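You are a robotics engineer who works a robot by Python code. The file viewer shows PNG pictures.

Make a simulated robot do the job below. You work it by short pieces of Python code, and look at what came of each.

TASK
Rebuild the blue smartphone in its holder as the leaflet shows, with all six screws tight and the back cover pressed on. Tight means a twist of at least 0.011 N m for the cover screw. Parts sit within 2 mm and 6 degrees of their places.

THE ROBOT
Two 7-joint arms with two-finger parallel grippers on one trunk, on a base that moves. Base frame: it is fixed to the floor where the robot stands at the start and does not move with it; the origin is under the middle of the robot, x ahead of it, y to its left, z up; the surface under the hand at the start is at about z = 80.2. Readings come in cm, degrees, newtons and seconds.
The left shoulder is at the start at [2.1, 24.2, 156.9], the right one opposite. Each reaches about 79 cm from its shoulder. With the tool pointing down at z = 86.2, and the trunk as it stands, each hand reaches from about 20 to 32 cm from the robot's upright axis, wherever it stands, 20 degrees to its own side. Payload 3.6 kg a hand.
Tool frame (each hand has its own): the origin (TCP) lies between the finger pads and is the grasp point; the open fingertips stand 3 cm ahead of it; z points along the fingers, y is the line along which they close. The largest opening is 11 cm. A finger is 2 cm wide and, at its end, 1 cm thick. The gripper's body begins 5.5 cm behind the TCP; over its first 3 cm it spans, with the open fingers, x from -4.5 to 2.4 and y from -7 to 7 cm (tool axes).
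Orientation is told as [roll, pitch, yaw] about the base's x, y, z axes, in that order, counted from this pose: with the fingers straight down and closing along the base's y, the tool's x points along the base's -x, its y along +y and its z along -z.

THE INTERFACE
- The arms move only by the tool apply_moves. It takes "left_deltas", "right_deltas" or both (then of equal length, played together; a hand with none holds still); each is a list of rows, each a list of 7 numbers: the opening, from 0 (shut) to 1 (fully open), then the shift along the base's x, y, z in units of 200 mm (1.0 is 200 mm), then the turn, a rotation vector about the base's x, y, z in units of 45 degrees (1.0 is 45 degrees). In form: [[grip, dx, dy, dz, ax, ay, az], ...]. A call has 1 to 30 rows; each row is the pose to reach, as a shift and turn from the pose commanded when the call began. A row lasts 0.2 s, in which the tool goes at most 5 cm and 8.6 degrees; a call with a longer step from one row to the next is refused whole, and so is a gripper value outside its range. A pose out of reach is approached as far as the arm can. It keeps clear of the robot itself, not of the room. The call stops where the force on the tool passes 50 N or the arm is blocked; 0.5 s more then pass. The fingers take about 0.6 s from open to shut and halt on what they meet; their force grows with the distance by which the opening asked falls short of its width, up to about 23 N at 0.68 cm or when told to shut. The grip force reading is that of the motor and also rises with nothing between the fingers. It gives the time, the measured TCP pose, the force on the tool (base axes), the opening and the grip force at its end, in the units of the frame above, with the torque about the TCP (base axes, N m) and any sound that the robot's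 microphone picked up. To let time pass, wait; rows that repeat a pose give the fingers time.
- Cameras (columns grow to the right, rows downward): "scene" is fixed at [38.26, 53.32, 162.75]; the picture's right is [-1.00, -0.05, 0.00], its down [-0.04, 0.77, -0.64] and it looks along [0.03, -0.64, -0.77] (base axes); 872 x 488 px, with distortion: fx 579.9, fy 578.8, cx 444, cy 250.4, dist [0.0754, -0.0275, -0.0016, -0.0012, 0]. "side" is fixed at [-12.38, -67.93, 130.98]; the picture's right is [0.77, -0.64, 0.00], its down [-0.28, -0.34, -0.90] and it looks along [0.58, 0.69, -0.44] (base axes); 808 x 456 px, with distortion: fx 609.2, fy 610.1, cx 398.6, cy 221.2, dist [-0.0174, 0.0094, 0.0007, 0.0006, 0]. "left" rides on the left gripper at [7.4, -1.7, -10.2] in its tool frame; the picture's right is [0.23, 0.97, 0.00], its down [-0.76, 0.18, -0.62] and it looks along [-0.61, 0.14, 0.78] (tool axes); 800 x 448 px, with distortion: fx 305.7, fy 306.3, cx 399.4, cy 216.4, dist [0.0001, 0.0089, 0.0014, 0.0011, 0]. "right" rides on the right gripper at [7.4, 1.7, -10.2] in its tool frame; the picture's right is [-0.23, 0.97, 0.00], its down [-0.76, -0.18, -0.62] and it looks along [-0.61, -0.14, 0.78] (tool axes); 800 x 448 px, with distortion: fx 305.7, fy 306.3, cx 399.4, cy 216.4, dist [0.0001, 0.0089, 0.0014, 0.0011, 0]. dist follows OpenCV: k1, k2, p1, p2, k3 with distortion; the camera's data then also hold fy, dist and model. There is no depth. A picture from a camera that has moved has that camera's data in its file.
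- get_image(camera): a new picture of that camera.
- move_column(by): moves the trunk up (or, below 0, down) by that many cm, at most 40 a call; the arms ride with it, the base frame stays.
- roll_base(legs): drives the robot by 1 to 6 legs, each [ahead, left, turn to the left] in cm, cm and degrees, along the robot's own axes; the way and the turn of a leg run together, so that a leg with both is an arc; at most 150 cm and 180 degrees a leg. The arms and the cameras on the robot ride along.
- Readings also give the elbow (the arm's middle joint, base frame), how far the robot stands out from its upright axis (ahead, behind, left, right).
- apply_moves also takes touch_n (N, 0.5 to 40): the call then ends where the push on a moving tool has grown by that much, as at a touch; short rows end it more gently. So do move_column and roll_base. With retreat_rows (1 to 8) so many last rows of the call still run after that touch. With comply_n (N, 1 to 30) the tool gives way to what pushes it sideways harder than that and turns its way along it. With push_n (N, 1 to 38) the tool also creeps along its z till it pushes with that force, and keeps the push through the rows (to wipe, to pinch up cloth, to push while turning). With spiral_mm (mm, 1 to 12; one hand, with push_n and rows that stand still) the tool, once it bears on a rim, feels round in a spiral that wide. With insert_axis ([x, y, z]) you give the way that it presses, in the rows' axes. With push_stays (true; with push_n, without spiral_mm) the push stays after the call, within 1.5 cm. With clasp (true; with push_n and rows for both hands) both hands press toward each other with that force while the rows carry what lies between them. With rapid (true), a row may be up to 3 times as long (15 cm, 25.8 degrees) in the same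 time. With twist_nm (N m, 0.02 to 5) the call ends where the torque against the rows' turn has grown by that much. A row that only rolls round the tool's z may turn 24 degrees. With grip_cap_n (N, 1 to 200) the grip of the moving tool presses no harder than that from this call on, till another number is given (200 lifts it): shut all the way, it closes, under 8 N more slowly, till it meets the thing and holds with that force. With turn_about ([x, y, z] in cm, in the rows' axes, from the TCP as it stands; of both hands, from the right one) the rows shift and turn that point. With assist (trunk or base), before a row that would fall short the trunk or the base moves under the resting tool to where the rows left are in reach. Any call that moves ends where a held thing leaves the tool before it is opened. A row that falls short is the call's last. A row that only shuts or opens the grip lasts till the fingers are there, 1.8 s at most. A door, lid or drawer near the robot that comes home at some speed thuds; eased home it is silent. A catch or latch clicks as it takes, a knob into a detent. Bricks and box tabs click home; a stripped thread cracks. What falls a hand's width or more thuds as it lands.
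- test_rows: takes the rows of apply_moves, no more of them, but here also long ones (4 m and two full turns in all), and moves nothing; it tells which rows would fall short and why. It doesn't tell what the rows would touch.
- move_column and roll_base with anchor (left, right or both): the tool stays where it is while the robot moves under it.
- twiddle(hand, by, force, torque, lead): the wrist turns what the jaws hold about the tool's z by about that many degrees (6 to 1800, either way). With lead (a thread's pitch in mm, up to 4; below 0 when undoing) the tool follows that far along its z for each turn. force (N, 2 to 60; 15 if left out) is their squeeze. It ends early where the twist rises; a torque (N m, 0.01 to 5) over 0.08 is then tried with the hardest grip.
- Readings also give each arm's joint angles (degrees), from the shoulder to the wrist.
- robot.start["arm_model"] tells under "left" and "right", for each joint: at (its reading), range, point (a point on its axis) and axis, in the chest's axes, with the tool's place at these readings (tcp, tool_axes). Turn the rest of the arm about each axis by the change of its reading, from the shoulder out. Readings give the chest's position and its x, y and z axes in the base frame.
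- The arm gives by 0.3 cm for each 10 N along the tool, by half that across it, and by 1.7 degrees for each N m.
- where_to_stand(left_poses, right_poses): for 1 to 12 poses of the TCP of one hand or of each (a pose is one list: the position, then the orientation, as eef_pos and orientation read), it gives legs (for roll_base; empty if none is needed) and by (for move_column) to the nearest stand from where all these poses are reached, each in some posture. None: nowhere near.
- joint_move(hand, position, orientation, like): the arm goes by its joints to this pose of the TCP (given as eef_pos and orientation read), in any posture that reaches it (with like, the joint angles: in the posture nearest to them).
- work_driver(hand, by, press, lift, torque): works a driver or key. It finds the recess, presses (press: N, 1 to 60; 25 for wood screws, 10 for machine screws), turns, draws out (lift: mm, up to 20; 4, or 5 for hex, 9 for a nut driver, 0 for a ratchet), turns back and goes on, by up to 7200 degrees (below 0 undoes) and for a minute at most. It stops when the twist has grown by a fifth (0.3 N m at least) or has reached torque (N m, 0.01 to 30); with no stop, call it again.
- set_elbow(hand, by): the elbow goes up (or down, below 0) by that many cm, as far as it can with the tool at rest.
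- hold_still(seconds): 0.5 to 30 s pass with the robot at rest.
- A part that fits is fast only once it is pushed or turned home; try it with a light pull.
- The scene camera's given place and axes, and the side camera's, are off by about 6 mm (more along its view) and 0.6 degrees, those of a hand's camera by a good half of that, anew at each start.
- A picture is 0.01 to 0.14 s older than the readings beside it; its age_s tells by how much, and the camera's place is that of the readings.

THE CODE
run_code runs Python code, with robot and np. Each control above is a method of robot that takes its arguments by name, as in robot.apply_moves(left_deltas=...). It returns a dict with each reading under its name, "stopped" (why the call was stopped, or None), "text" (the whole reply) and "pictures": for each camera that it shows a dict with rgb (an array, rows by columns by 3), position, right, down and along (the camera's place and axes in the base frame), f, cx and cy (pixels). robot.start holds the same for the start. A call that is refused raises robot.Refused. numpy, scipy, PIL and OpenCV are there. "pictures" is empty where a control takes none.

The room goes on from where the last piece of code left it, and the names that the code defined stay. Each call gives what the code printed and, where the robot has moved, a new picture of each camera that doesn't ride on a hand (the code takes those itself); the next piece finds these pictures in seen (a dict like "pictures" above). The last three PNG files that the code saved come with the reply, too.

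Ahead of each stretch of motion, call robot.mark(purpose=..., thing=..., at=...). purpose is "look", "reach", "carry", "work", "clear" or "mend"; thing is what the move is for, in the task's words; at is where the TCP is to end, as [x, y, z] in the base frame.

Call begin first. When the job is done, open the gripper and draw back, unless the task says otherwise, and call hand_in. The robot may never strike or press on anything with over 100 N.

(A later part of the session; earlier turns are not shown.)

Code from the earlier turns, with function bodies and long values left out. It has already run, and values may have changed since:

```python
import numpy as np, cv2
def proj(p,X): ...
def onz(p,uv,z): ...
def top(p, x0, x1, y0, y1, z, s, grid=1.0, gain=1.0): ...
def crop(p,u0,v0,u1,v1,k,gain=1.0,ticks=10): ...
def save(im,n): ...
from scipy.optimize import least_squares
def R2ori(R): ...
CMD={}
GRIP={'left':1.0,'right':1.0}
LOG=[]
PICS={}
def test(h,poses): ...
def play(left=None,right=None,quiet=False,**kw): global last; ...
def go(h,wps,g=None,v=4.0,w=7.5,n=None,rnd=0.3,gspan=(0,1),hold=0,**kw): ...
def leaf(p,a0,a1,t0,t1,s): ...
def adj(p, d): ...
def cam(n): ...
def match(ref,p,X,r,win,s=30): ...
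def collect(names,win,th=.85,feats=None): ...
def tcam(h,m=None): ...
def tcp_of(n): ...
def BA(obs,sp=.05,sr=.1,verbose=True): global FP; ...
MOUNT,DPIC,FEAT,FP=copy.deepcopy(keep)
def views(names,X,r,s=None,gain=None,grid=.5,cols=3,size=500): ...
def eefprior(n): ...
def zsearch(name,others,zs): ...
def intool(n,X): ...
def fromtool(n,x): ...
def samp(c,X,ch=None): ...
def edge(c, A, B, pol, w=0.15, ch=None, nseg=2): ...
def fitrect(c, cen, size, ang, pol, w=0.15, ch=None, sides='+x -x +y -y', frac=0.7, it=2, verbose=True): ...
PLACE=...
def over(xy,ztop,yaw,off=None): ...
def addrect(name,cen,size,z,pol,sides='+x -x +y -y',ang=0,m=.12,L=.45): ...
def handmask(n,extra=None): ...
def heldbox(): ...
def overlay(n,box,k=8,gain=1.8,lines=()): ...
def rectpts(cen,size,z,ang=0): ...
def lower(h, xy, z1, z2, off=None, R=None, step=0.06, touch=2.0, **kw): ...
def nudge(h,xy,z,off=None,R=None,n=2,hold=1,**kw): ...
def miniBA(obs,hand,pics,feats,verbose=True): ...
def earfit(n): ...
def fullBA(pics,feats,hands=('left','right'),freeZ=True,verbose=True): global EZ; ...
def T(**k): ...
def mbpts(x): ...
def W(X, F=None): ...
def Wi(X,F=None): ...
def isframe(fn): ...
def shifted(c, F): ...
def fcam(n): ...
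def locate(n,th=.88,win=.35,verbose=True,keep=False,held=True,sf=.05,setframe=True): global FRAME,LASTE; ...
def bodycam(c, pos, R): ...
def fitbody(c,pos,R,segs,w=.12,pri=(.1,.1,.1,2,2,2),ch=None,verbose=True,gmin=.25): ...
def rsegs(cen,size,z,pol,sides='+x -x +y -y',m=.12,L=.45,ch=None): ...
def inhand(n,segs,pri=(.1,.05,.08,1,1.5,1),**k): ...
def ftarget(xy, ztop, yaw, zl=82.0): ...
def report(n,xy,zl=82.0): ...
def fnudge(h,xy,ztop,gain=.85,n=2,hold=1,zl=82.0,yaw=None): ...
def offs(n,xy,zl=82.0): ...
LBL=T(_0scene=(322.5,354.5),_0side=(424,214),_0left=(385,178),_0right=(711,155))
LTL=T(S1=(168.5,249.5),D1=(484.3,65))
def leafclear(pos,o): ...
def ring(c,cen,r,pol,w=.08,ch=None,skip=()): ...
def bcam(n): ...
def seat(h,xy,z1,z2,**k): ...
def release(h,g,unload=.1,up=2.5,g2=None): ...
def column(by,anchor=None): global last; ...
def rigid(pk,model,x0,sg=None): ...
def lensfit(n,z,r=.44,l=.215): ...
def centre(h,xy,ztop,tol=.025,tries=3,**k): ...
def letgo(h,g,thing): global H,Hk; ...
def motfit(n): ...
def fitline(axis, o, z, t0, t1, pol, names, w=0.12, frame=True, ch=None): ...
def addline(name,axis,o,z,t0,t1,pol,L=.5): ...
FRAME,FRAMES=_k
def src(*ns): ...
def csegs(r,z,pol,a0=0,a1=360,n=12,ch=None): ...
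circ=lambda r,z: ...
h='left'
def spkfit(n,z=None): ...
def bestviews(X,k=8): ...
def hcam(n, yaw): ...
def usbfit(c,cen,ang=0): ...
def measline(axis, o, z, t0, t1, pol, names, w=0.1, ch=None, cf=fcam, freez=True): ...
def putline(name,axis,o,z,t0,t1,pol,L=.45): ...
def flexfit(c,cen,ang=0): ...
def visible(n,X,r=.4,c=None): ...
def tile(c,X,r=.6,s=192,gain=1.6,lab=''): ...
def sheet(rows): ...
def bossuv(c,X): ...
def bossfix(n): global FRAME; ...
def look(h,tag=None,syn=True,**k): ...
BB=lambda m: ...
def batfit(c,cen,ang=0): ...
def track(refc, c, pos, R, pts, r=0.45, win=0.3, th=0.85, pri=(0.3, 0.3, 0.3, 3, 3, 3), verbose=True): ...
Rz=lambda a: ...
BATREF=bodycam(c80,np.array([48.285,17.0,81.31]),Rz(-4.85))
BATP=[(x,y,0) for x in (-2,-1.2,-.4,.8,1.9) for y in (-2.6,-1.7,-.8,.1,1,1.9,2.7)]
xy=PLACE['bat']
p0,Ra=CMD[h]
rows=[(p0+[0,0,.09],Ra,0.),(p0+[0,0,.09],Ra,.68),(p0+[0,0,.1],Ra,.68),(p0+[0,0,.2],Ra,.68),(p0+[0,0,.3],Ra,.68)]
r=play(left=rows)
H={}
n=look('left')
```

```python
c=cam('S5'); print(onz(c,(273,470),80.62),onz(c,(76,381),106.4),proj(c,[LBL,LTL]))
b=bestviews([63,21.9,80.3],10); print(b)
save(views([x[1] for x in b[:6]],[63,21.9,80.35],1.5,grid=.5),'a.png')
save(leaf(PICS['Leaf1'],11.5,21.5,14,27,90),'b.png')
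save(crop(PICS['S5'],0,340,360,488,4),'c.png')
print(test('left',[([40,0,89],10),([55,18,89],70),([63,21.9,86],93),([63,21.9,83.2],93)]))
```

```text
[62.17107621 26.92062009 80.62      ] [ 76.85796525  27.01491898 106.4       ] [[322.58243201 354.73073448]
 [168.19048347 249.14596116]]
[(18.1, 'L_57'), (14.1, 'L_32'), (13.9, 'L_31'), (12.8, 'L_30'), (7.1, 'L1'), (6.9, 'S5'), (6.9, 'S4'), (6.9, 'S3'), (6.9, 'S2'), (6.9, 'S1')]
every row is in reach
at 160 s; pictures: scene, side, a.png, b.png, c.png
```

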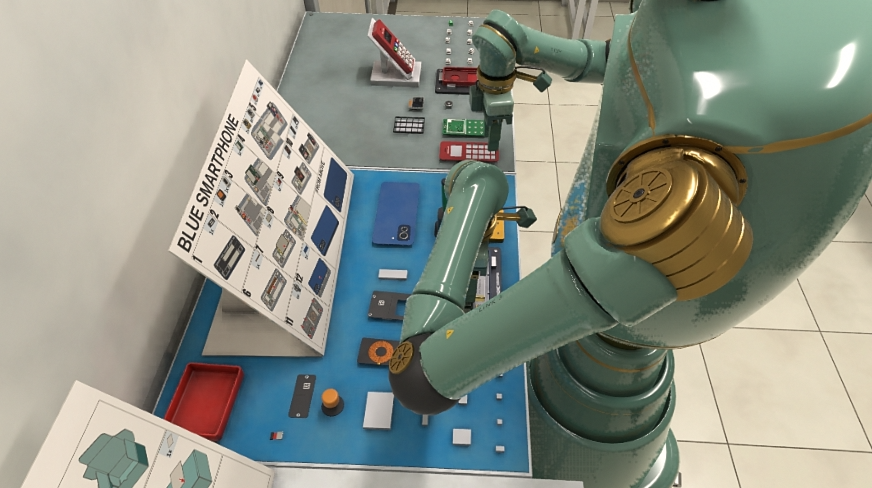

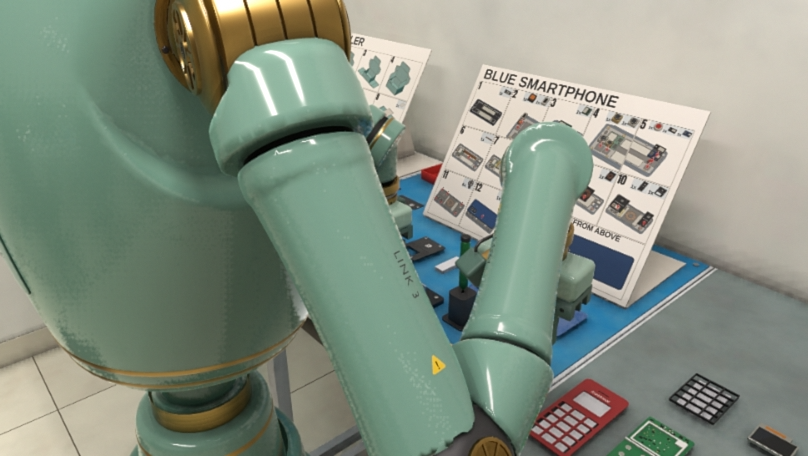

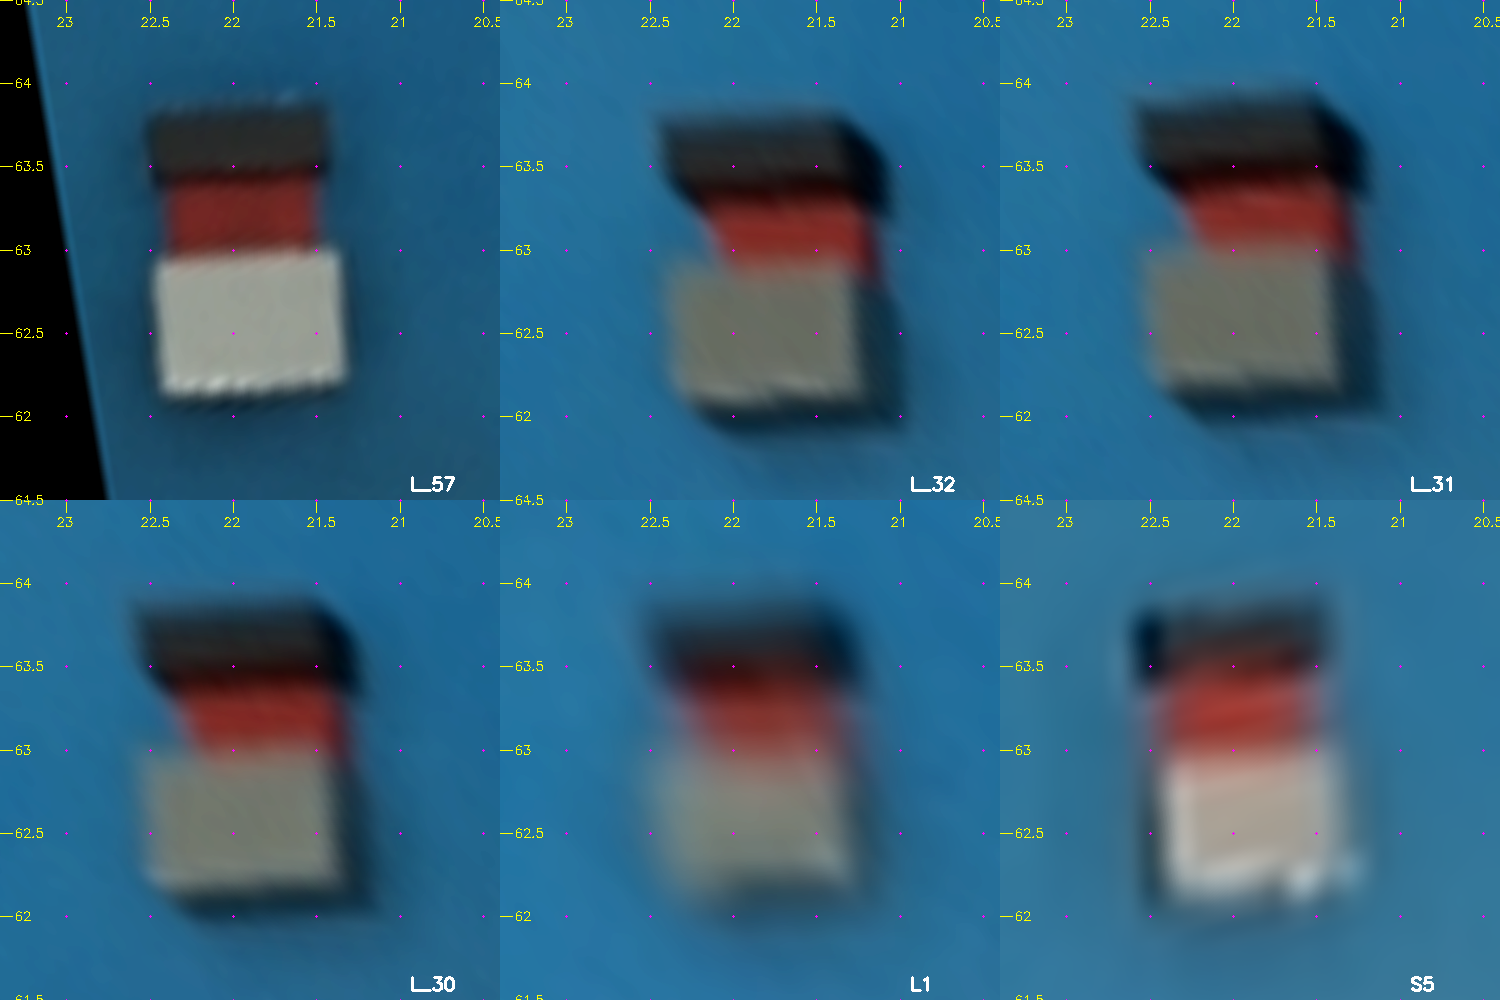

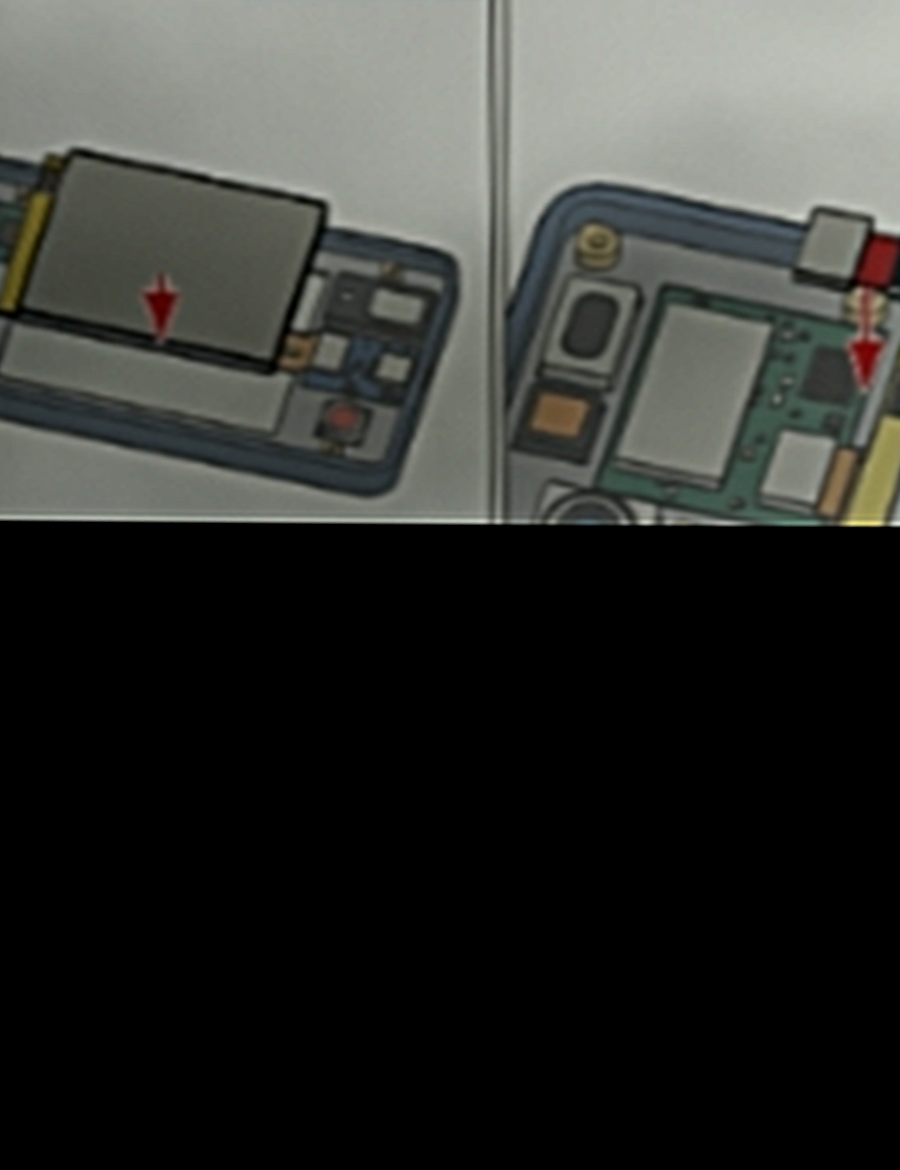

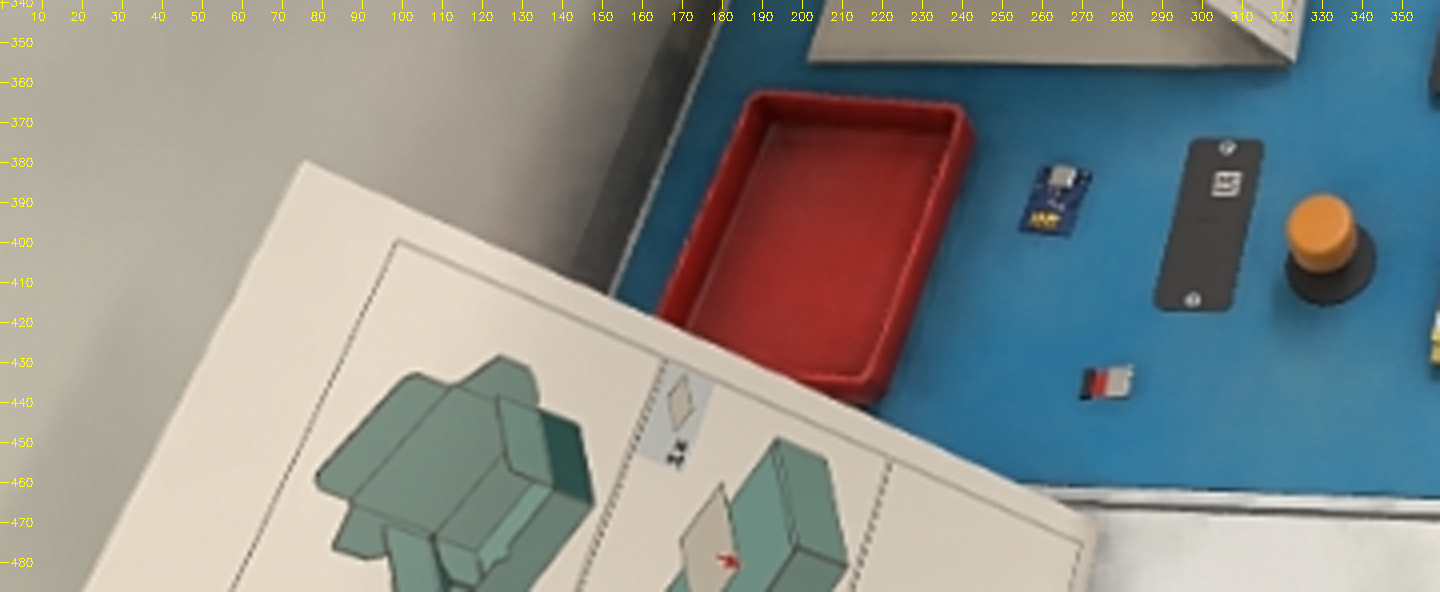

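```python
pk={}
for m in ('L_57','L_30','L_31'):
    cen,sz,an=fitrect(cam(m),[62.55,21.9,80.4],(.82,1.1),3,-1,ch=[1,0,0],frac=.6,sides='-x +y -y'); pk[m]=proj(cam(m),cen)
T(**pk)
wps=[([35.8,-5.6,88.6],-3),([50,12,89.5],-55),([62.6,21.7,88],-87),([63.0,21.92,84.6],-87)]
print(test('left',wps+[([63,21.9,83.2],-87),([55,15,89],-120),([37.5,-1.5,88],-180),([37.5,-1.5,85.4],-180)]))
```

```text
rect [62.55  21.903 80.4  ] [0.82  1.103] 3.66 res 0.003
rect [62.54  21.907 80.4  ] [0.82  1.117] 4.15 res 0.003
rect [62.551 21.899 80.4  ] [0.82  1.107] 4.11 res 0.005
[62.55 21.9  80.4 ] [[-0.0, -0.0], [-0.1, 0.1], [0.1, -0.0]]
left hand would fall short: row 7, 8 (row 7: joint 7 at its end (1 is at the shoulder); short by 10.3 cm and 129.0 degrees; another posture of the arm reaches the last pose; with assist the robot looks for a place from which the rows are in reach)
at 160 s; pictures: scene, side
```

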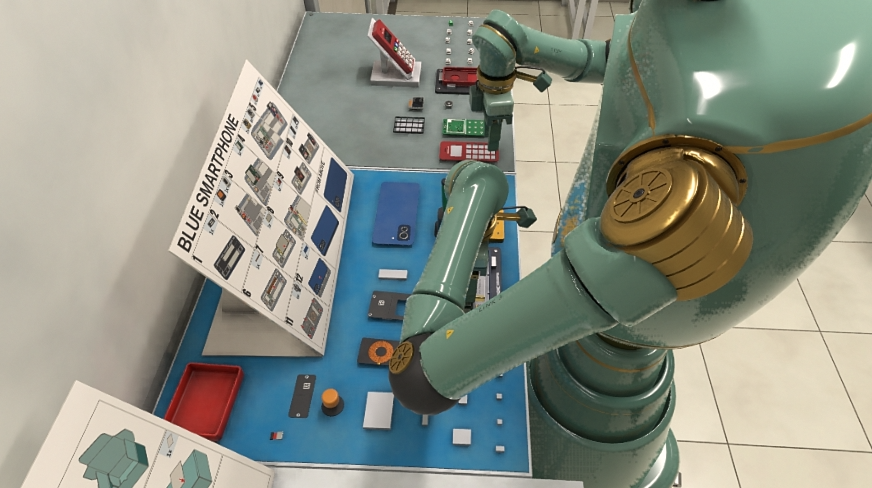

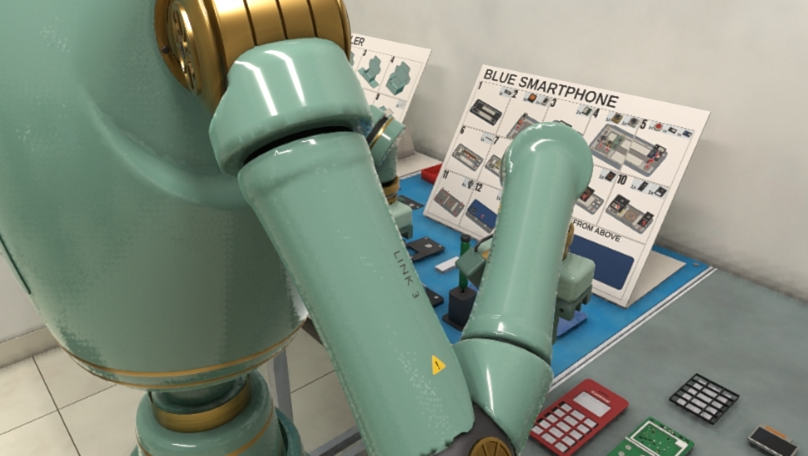

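```python
wps=[([35.8,-5.6,88.6],-3),([50,12,89.5],-55),([62.6,21.7,88],-86.2),([62.98,21.93,84.5],-86.2)]
t_=test('left',wps+[([63,21.9,83.2],-87),([55,15,89],-120),([37.5,-1.5,88],-179),([37.5,-1.5,85.4],-179)]); print(t_)
if t_.startswith('every'):
    robot.mark(purpose='reach',thing='battery connector',at=[62.98,21.93,83.28])
    r=go('left',wps,g=.24,gspan=(.25,.7),hold=1)
    n=look('left')
    save(np.clip(PICS[n]['rgb']*1.5,0,255).astype(np.uint8),'b.png')
    save(views([n],[63,21.9,80.4],1.5,size=900,cols=1,grid=.25),'a.png')
```

```text
every row is in reach
  left t 163.7 pos [63.04, 22.01, 84.28] ori [-0.1, 0.0, -86.2] F [-0.1, -0.5, -0.8] gap 2.65 gF 0.0 q [46, 49, -51, 82, 92, -101, -20]
  >> left joints allow a turn about the tool's z of: [150.0, -190.0]
L_89 TCP [63.049 22.052 84.267] [-0.14, 0.0, -86.22] read [63.04 22.01 84.28] cmd [62.98 21.93 84.5 ]
at 164 s; pictures: scene, side, b.png, a.png
```

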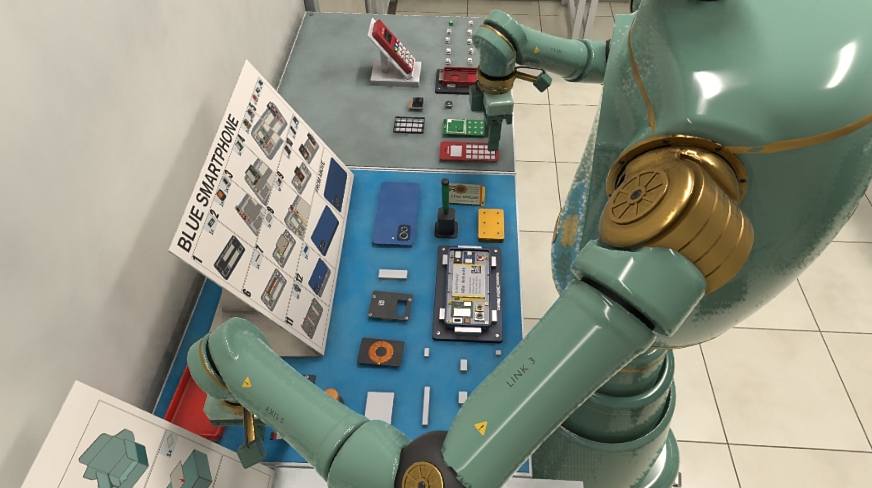

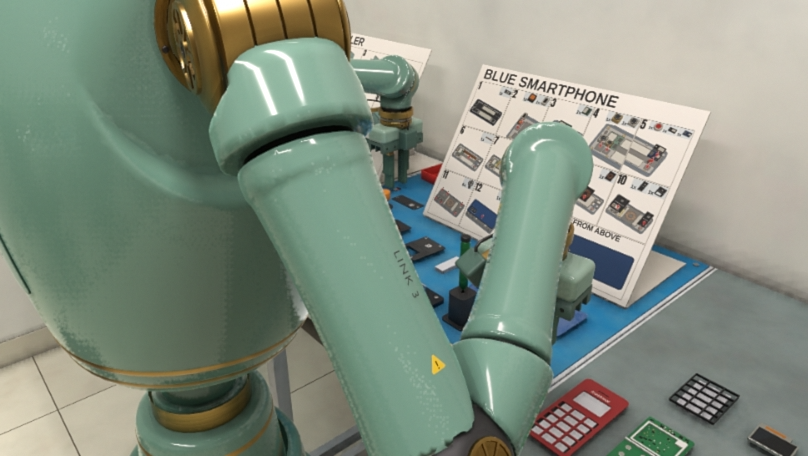

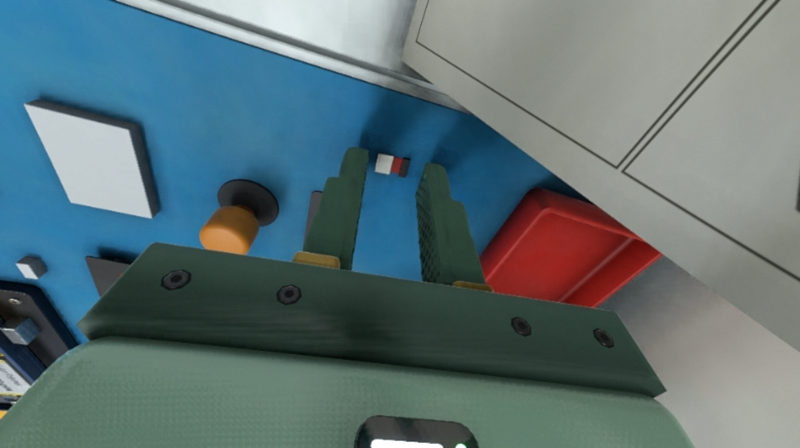

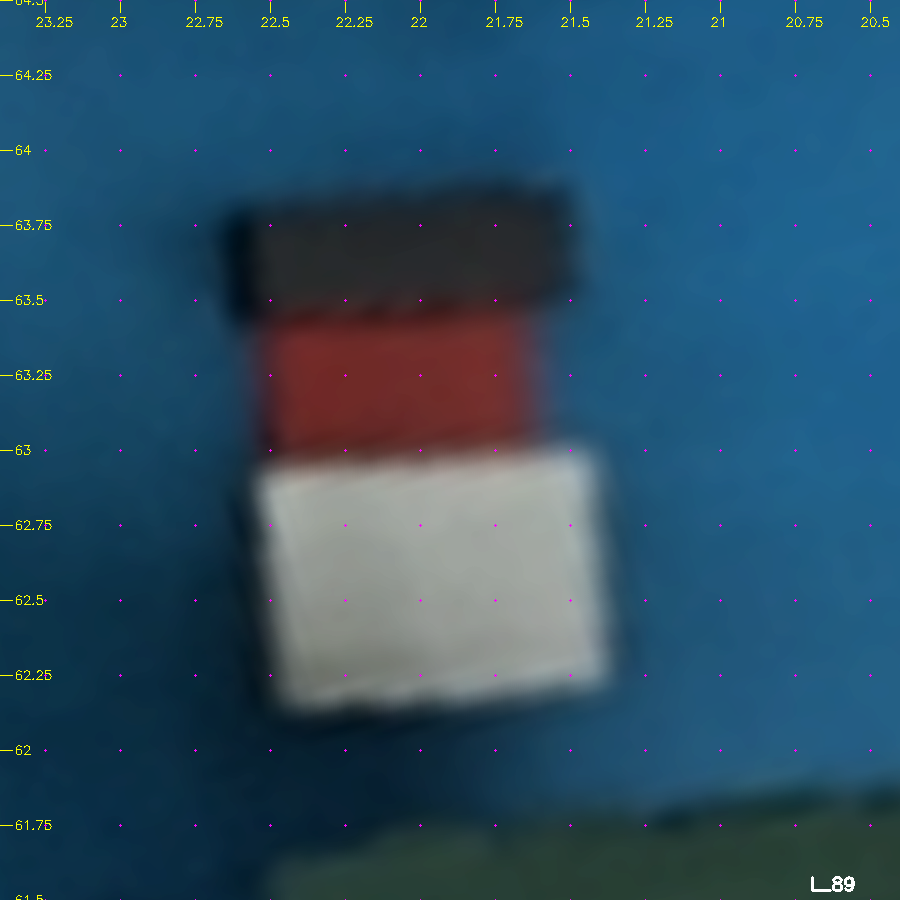

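```python
def arc(c,cen,r,pol,a0,a1,w=.15,ch=None,fixr=False):
    cen=np.array(cen,float)
    for it in range(2):
        P_=[]
        for a in np.radians(np.linspace(a0,a1,14)):
            nn=np.array([np.cos(a),np.sin(a),0]); d=np.array([nn[1],-nn[0],0]); m=cen+nn*r
            P_.append(edge(c,m-d*.08,m+d*.08,pol,w,ch,1)[0][0])
        P_=np.array(P_); s=least_squares(lambda x:np.r_[np.linalg.norm(P_[:,:2]-x[:2],axis=1)-x[2],(x[2]-r)*(10 if fixr else 0)],[*cen[:2],r],loss='soft_l1',f_scale=.02); cen[:2]=s.x[:2]; r=s.x[2]
    return cen,r,np.abs(s.fun).max()
print(arc(cam('L_57'),[55.75,17,80.25],1.68,1,20,160,ch=[0,0,1]))
print(arc(cam('L_58'),[55.75,17,80.25],1.68,1,-70,90,ch=[0,0,1]))
print(arc(cam('L_70'),[55.75,17,80.25],1.68,1,80,230,ch=[0,0,1]))
print(arc(cam('L_89'),[55.75,17,80.25],1.68,1,-40,150,ch=[0,0,1]))
for m in ('L_57','L_89'): fitrect(cam(m),[62.55,21.92,80.4],(.8,1.1),3.8,-1,ch=[.5,.5,0],frac=.6)
```

```text
(array([55.74131938, 16.99238804, 80.25      ]), np.float64(1.6973246117065228), np.float64(0.010065752424985197))
(array([55.7843103 , 17.01270976, 80.25      ]), np.float64(1.6901889912049477), np.float64(0.017816467802402647))
(array([55.63314651, 17.01910707, 80.25      ]), np.float64(1.6836233212278355), np.float64(0.00980490559066527))
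(array([55.82866453, 17.12103019, 80.25      ]), np.float64(1.6809952614053303), np.float64(0.018373921135004467))
rect [62.549 21.903 80.4  ] [0.815 1.1  ] 3.83 res 0.003
rect [62.564 21.95  80.4  ] [0.795 1.093] 4.27 res 0.003
at 164 s; pictures: none, as the robot has not moved
```

```python
def relocate(n,verbose=True):
    # localise from the connector's cap and the cup's base
    for it in range(2):
        c=cam(n); a=arc(c,[55.75,17,80.16],1.69,1,-40,150,ch=[0,0,1])[0]; b=fitrect(c,[62.55,21.9,80.4],(.8,1.1),4,-1,ch=[.5,.5,0],frac=.6,verbose=False)[0]
        U=proj(c,[a,b]); X=np.array([[55.745,17.0,80.16],[62.55,21.903,80.4]]); pr=eefprior(n)/2
        DPIC[n]=least_squares(lambda d:np.r_[(proj(adj(PICS[n],MOUNT['left']+d),X)-U).ravel()/.2,(d-pr)/([.07]*3+[.06]*3)],DPIC[n]).x
    p,R=tcp_of(n); print('TCP',p.round(3),np.round(R2ori(R),2)); return p,R
CMD[h]=relocate(n)
r=go('left',[([62.995,21.95,83.27],-86.0)],n=3,hold=2)
n=look('left'); CMD[h]=relocate(n)
```

```text
TCP [63.024 22.039 84.317] [ -0.14   0.   -86.26]
  left t 164.7 pos [62.98, 21.78, 83.4] ori [0.0, 0.0, -86.2] F [-1.2, -0.5, 0.3] gap 2.65 gF 0.2 q [46, 48, -51, 80, 91, -100, -21]
  >> left_mean force: [0.06, 0.18, -0.13]
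  >> right_mean force: [-0.34, 0.12, -0.31]
  >> left joints allow a turn about the tool's z of: [150.0, -190.0]
L_90 TCP [63.008 21.843 83.352] [-0.08, 0.0, -86.21] read [62.98 21.78 83.4 ] cmd [63.   21.95 83.27] 
TCP [62.996 21.821 83.338] [ -0.06   0.01 -86.25]
at 165 s; pictures: scene, side
```

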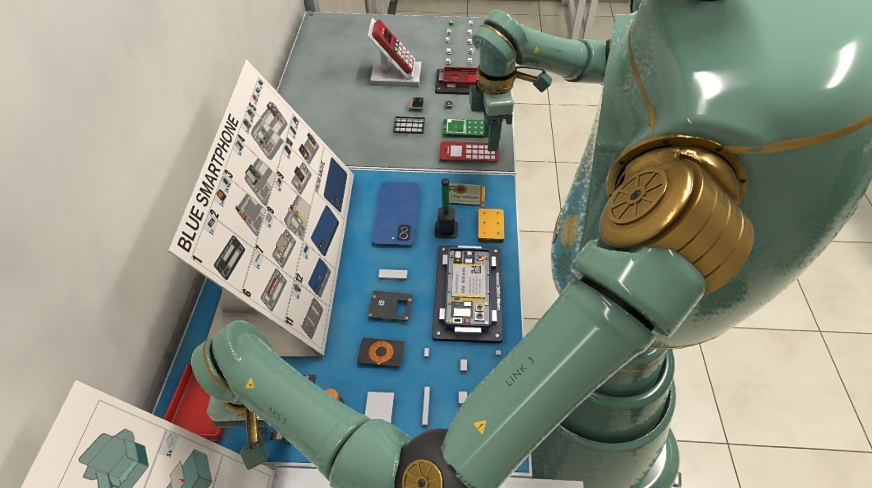

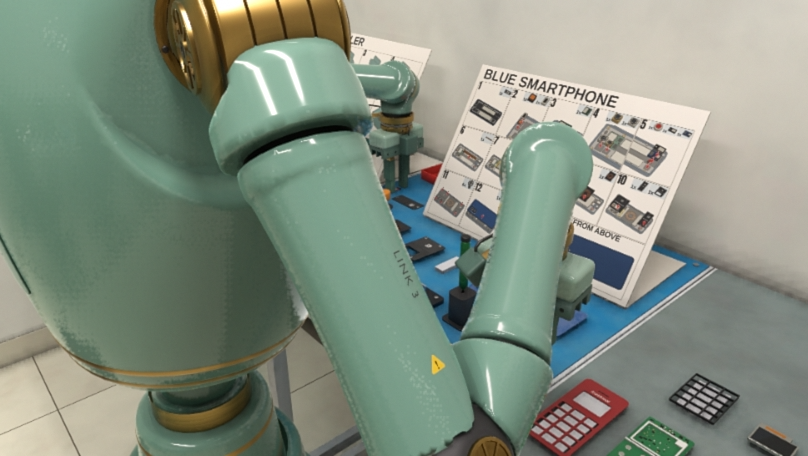

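```python
pg=CMD[h][0]+[0,.07,-.08]; Rg=CMD[h][1]
r=play(left=[(pg,Rg,GRIP[h]),(pg,Rg,0.0),(pg,Rg,0.0),(pg,Rg,0.0)],grip_cap_n=6)
n=look('left')
c=hcam(n,-180)
for z in (-2.8,-2.9): fitrect(c,[0,.445,z],(1.1,.8),0,-1,ch=[.5,.5,0],frac=.6,w=.2)
CMD[h]=relocate(n)
save(top(c,-1.5,1.5,-1.5,1.5,-2.86,300,grid=.25,gain=2),'a.png')
```

```text
left t 166.4 pos [62.95, 21.94, 83.18] ori [0.2, 0.0, -86.1] F [-0.4, 0.1, -0.6] gap 1.65 gF 7.0 q [46, 48, -51, 80, 90, -99, -21]
  >> left_mean force: [0.07, 0.54, 0.02]
  >> right_mean force: [-0.15, -0.29, -0.19]
  >> left joints allow a turn about the tool's z of: [150.0, -190.0]
L_91 TCP [63.012 21.926 83.172] [0.23, 0.01, -86.19] read [62.95 21.94 83.18] cmd [63.   21.89 83.26] 
rect [-0.013  0.394 -2.8  ] [1.104 0.682] 1.0 res 0.013
rect [-0.073  0.385 -2.9  ] [1.112 0.687] 0.98 res 0.014
TCP [62.963 21.859 83.088] [  0.19  -0.01 -86.08]
at 166 s; pictures: scene, side, a.png
```

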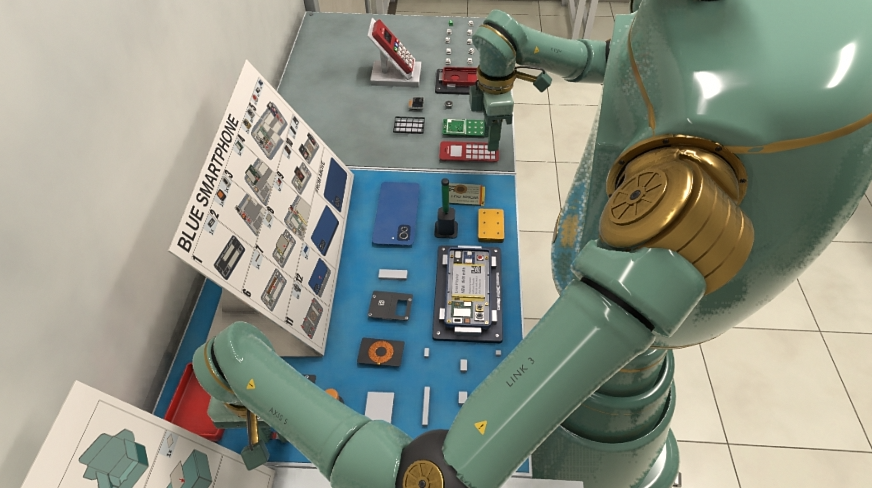

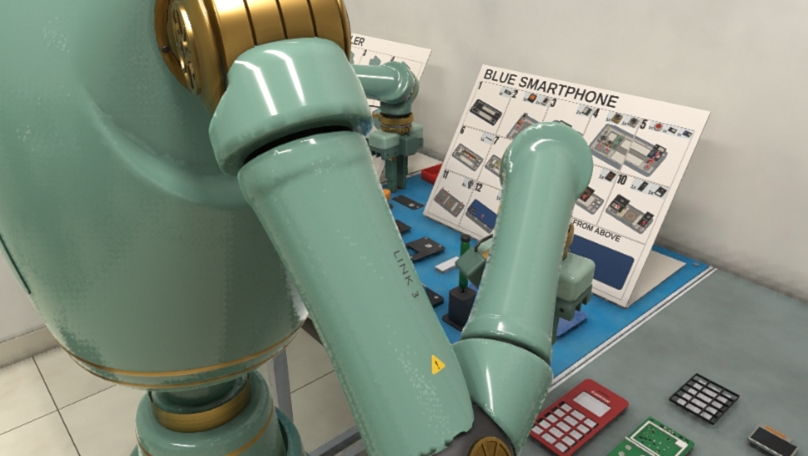

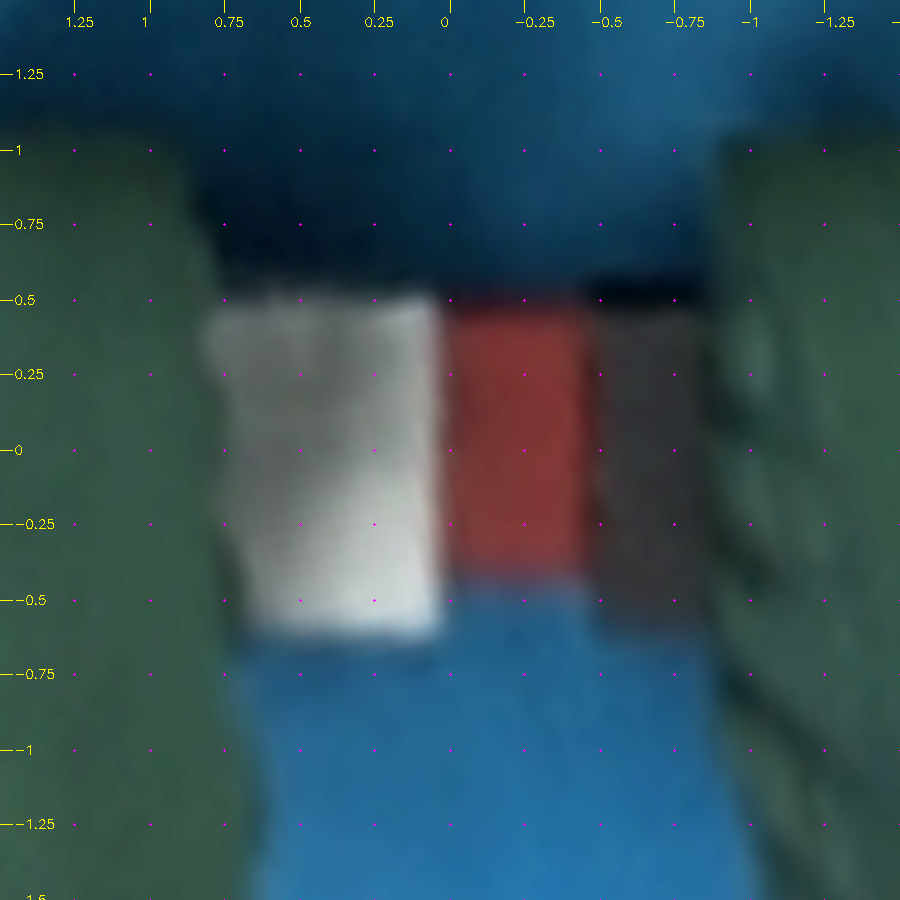

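```python
CMD[h]=(np.array([62.99,21.92,83.19]),CMD[h][1])
H=dict(hand='left',top=np.array([-.013,0,2.8]),h=.24,size=(1.1,1.7))
for m in ('L_79','L_76','L_52','L_53'): fitrect(fcam(m),[37.55,-1.02,82.02],(.82,.56),0,-1,ch=[1,.5,-1],frac=.6)
PLACE['con']=(37.55,-1.47); xy=PLACE['con']
tp=ftarget(xy,83.1,-179.9); print(tp[0])
p0=CMD['left'][0]
wps=[(p0+[-.4,-.3,5.5],-88),([53,14,89.5],-125),(tp[0]+[.4,.4,2.3],-178),(tp[0],tp[1])]
t_=test('left',wps); print(t_)
if t_.startswith('every'):
    robot.mark(purpose='carry',thing='battery connector',at=[37.6,-1.48,85.47])
    r=go('left',wps,hold=1)
    n=look('left'); report(n,xy)
    save(np.clip(PICS[n]['rgb']*1.8,0,255).astype(np.uint8),'b.png')
    save(top(fcam(n),34.5,40,-4,2,82.03,160,gain=1.8,grid=.5),'a.png')
    save(top(hcam(n,-180),-1.5,1.5,-1.5,1.5,-2.8,300,grid=.25,gain=2),'c.png')
```

```text
rect [37.54 -1.02 82.02] [0.795 0.574] -0.01 res 0.003
rect [37.54  -1.021 82.02 ] [0.794 0.578] 0.55 res 0.003
rect [37.55  -1.009 82.02 ] [0.795 0.559] -0.72 res 0.003
rect [37.557 -1.031 82.02 ] [0.801 0.57 ] 0.2 res 0.005
[37.5994703  -1.4780183  85.89894518]
every row is in reach
  left t 170.4 pos [37.7, -1.41, 85.98] ori [0.2, 0.1, -179.9] F [-0.2, -0.3, -0.7] gap 1.65 gF 7.1 q [42, 30, -74, 125, 89, -128, -39]
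  >> left joints allow a turn about the tool's z of: [130.0, -210.0]
L_92 TCP [37.635 -1.378 86.041] [0.09, 0.1, -179.9] read [37.7  -1.41 85.98] cmd [37.6  -1.48 85.9 ] feat 11+0 med 0.82 max 2.40 | edges 14 med 0.04 | frame [ 0.062  0.006  0.001 -0.005  0.002 -0.04 ]
   bosses 3 [-0.01  -0.009]
part top (frame) [37.563 -1.379 83.241] off [0.013 0.091] ori (frame) [   0.08    0.1  -179.86]
at 170 s; pictures: scene, side, b.png, a.png, c.png
```

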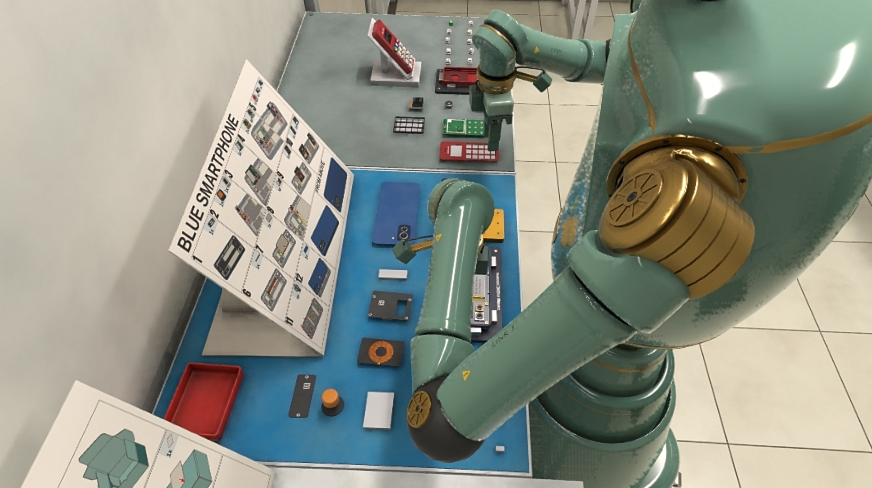

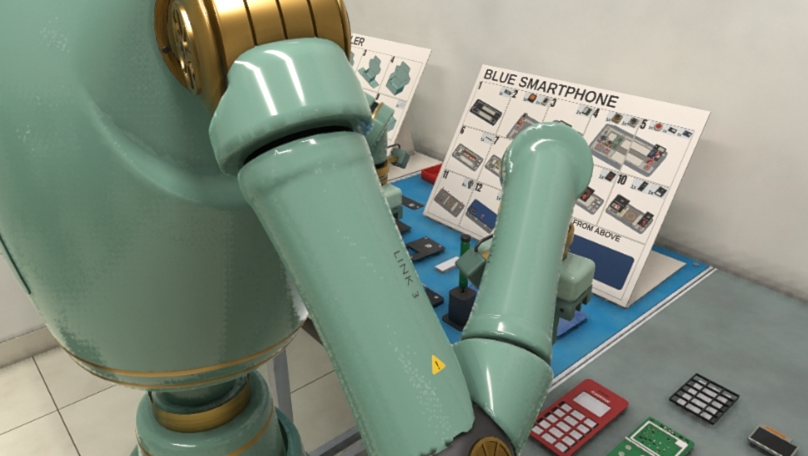

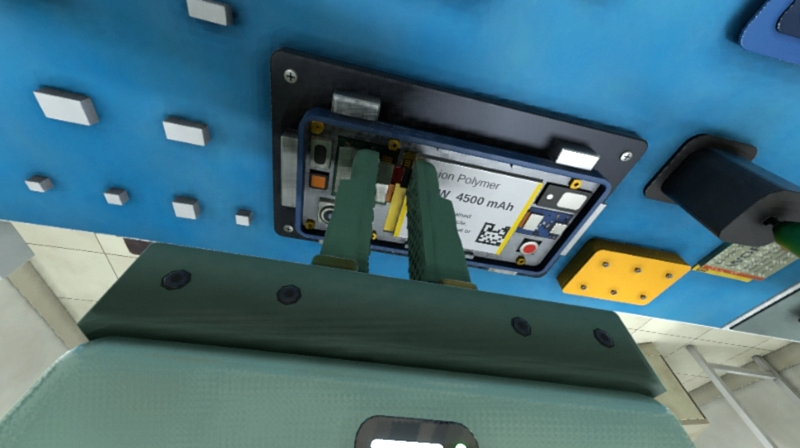

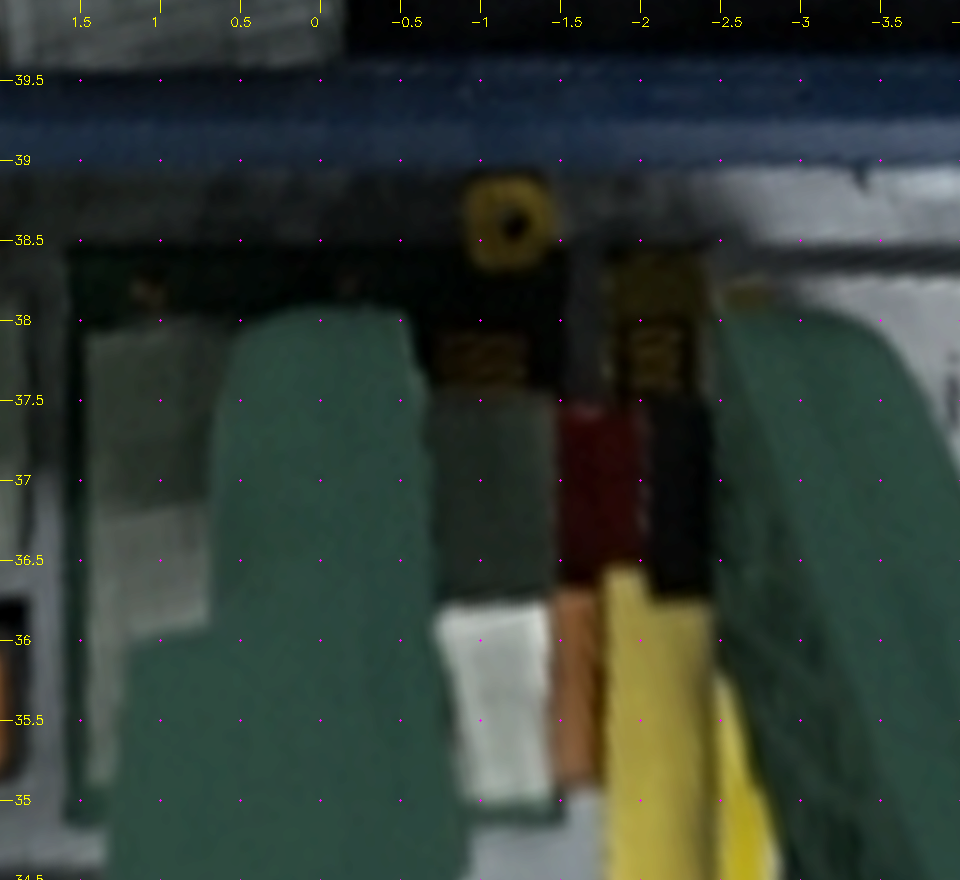

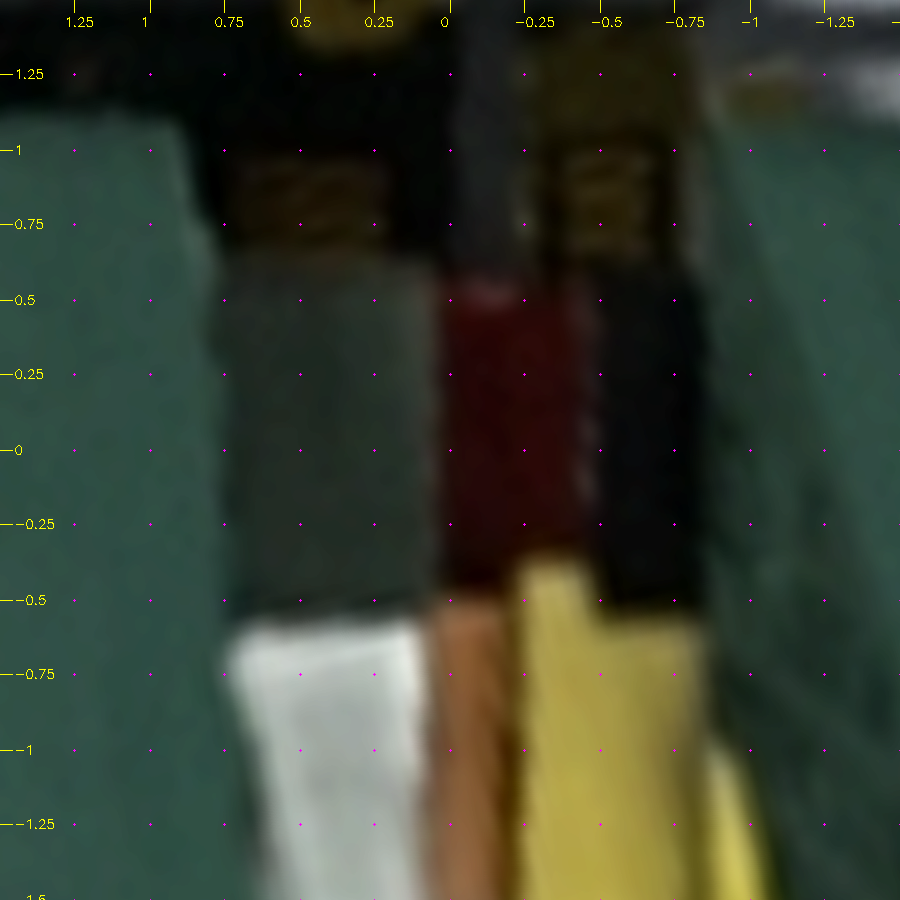

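```python
xy=PLACE['con']=(37.55,-1.46)
tp=ftarget(xy,82.69,-179.95); p0,Ra=CMD[h]
d=tp[0]-p0; d[:2]*=.7; d[2]+=.03
r=go(h,[(p0+d,tp[1])],n=3,hold=2)
n=look('left'); report(n,xy)
```

```text
left t 171.5 pos [37.62, -1.53, 85.63] ori [0.2, 0.1, -179.8] F [0.5, -0.5, 0.0] gap 1.65 gF 7.7 q [41, 30, -74, 124, 88, -127, -40]
  >> left_mean force: [-0.16, -0.18, 0.08]
  >> right_mean force: [0.01, -0.08, -0.16]
  >> left joints allow a turn about the tool's z of: [130.0, -210.0]
L_93 TCP [37.615 -1.48  85.533] [0.11, 0.08, -179.85] read [37.62 -1.53 85.63] cmd [37.63 -1.44 85.52] feat 11+0 med 0.95 max 2.41 | edges 14 med 0.05 | frame [ 0.069  0.006  0.001 -0.002  0.004 -0.017]
   bosses 4 [-0.027  0.002]
part top (frame) [37.536 -1.493 82.733] off [-0.014 -0.033] ori (frame) [   0.11    0.09 -179.83]
at 172 s; pictures: scene, side
```

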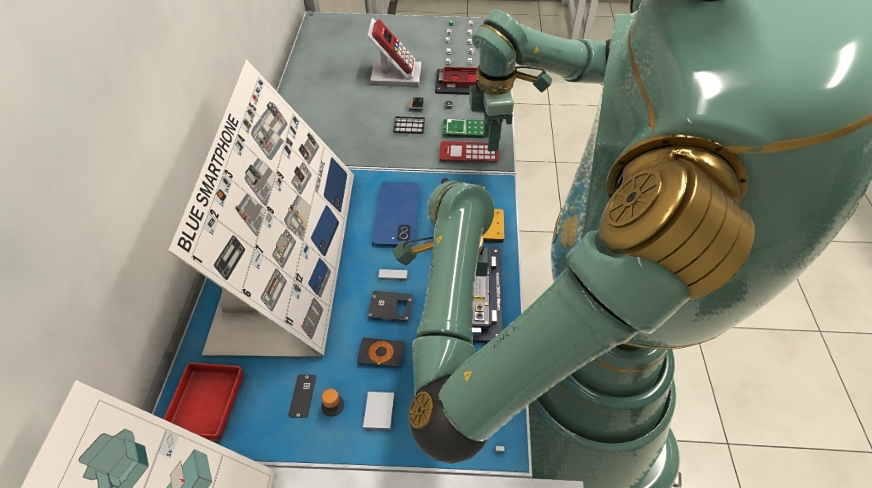

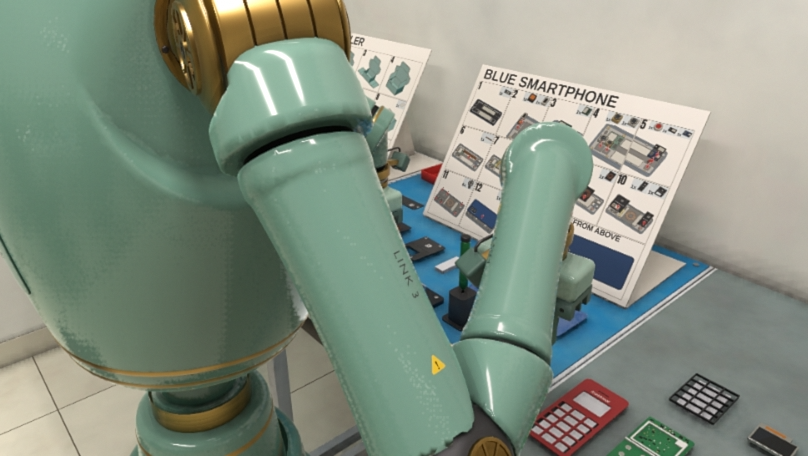

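```python
p0,Ra=CMD[h]; pg=p0+[0,.03,-.05]
robot.mark(purpose='clear',thing='battery connector',at=list(pg))
r=play(left=[(pg,Ra,0.),(pg,Ra,0.),(pg,Ra,.185),(pg,Ra,.185)]); Hk=H; H={}
n=look('left')
fitrect(fcam(n),[37.55,-1.02,82.27],(1.1,.8),0,-1,ch=[.5,.5,0],frac=.6,sides='+x -x -y')
save(top(fcam(n),35.5,39.5,-3.5,.5,82.27,220,gain=3,grid=.25),'a.png')
```

```text
left t 172.9 pos [37.81, -1.59, 85.46] ori [-0.5, 0.2, -179.9] F [-0.7, 1.0, 0.3] gap 2.2 gF 0.0 q [42, 29, -75, 123, 88, -128, -40]
  >> left_mean force: [-0.04, 0.28, 0.14]
  >> right_mean force: [0.0, -0.01, 0.15]
  >> left joints allow a turn about the tool's z of: [130.0, -210.0]
L_94 TCP [37.701 -1.547 85.466] [-0.52, 0.17, -179.9] read [37.81 -1.59 85.46] cmd [37.61 -1.45 85.48] feat 11+0 med 0.53 max 2.73 | edges 12 med 0.03 | frame [ 0.069  0.002  0.    -0.001  0.001  0.015]
   bosses 2 [-0.036  0.   ]
rect [37.554 -1.036 82.27 ] [1.149 0.8  ] 2.18 res 0.022
at 173 s; pictures: scene, side, a.png
```

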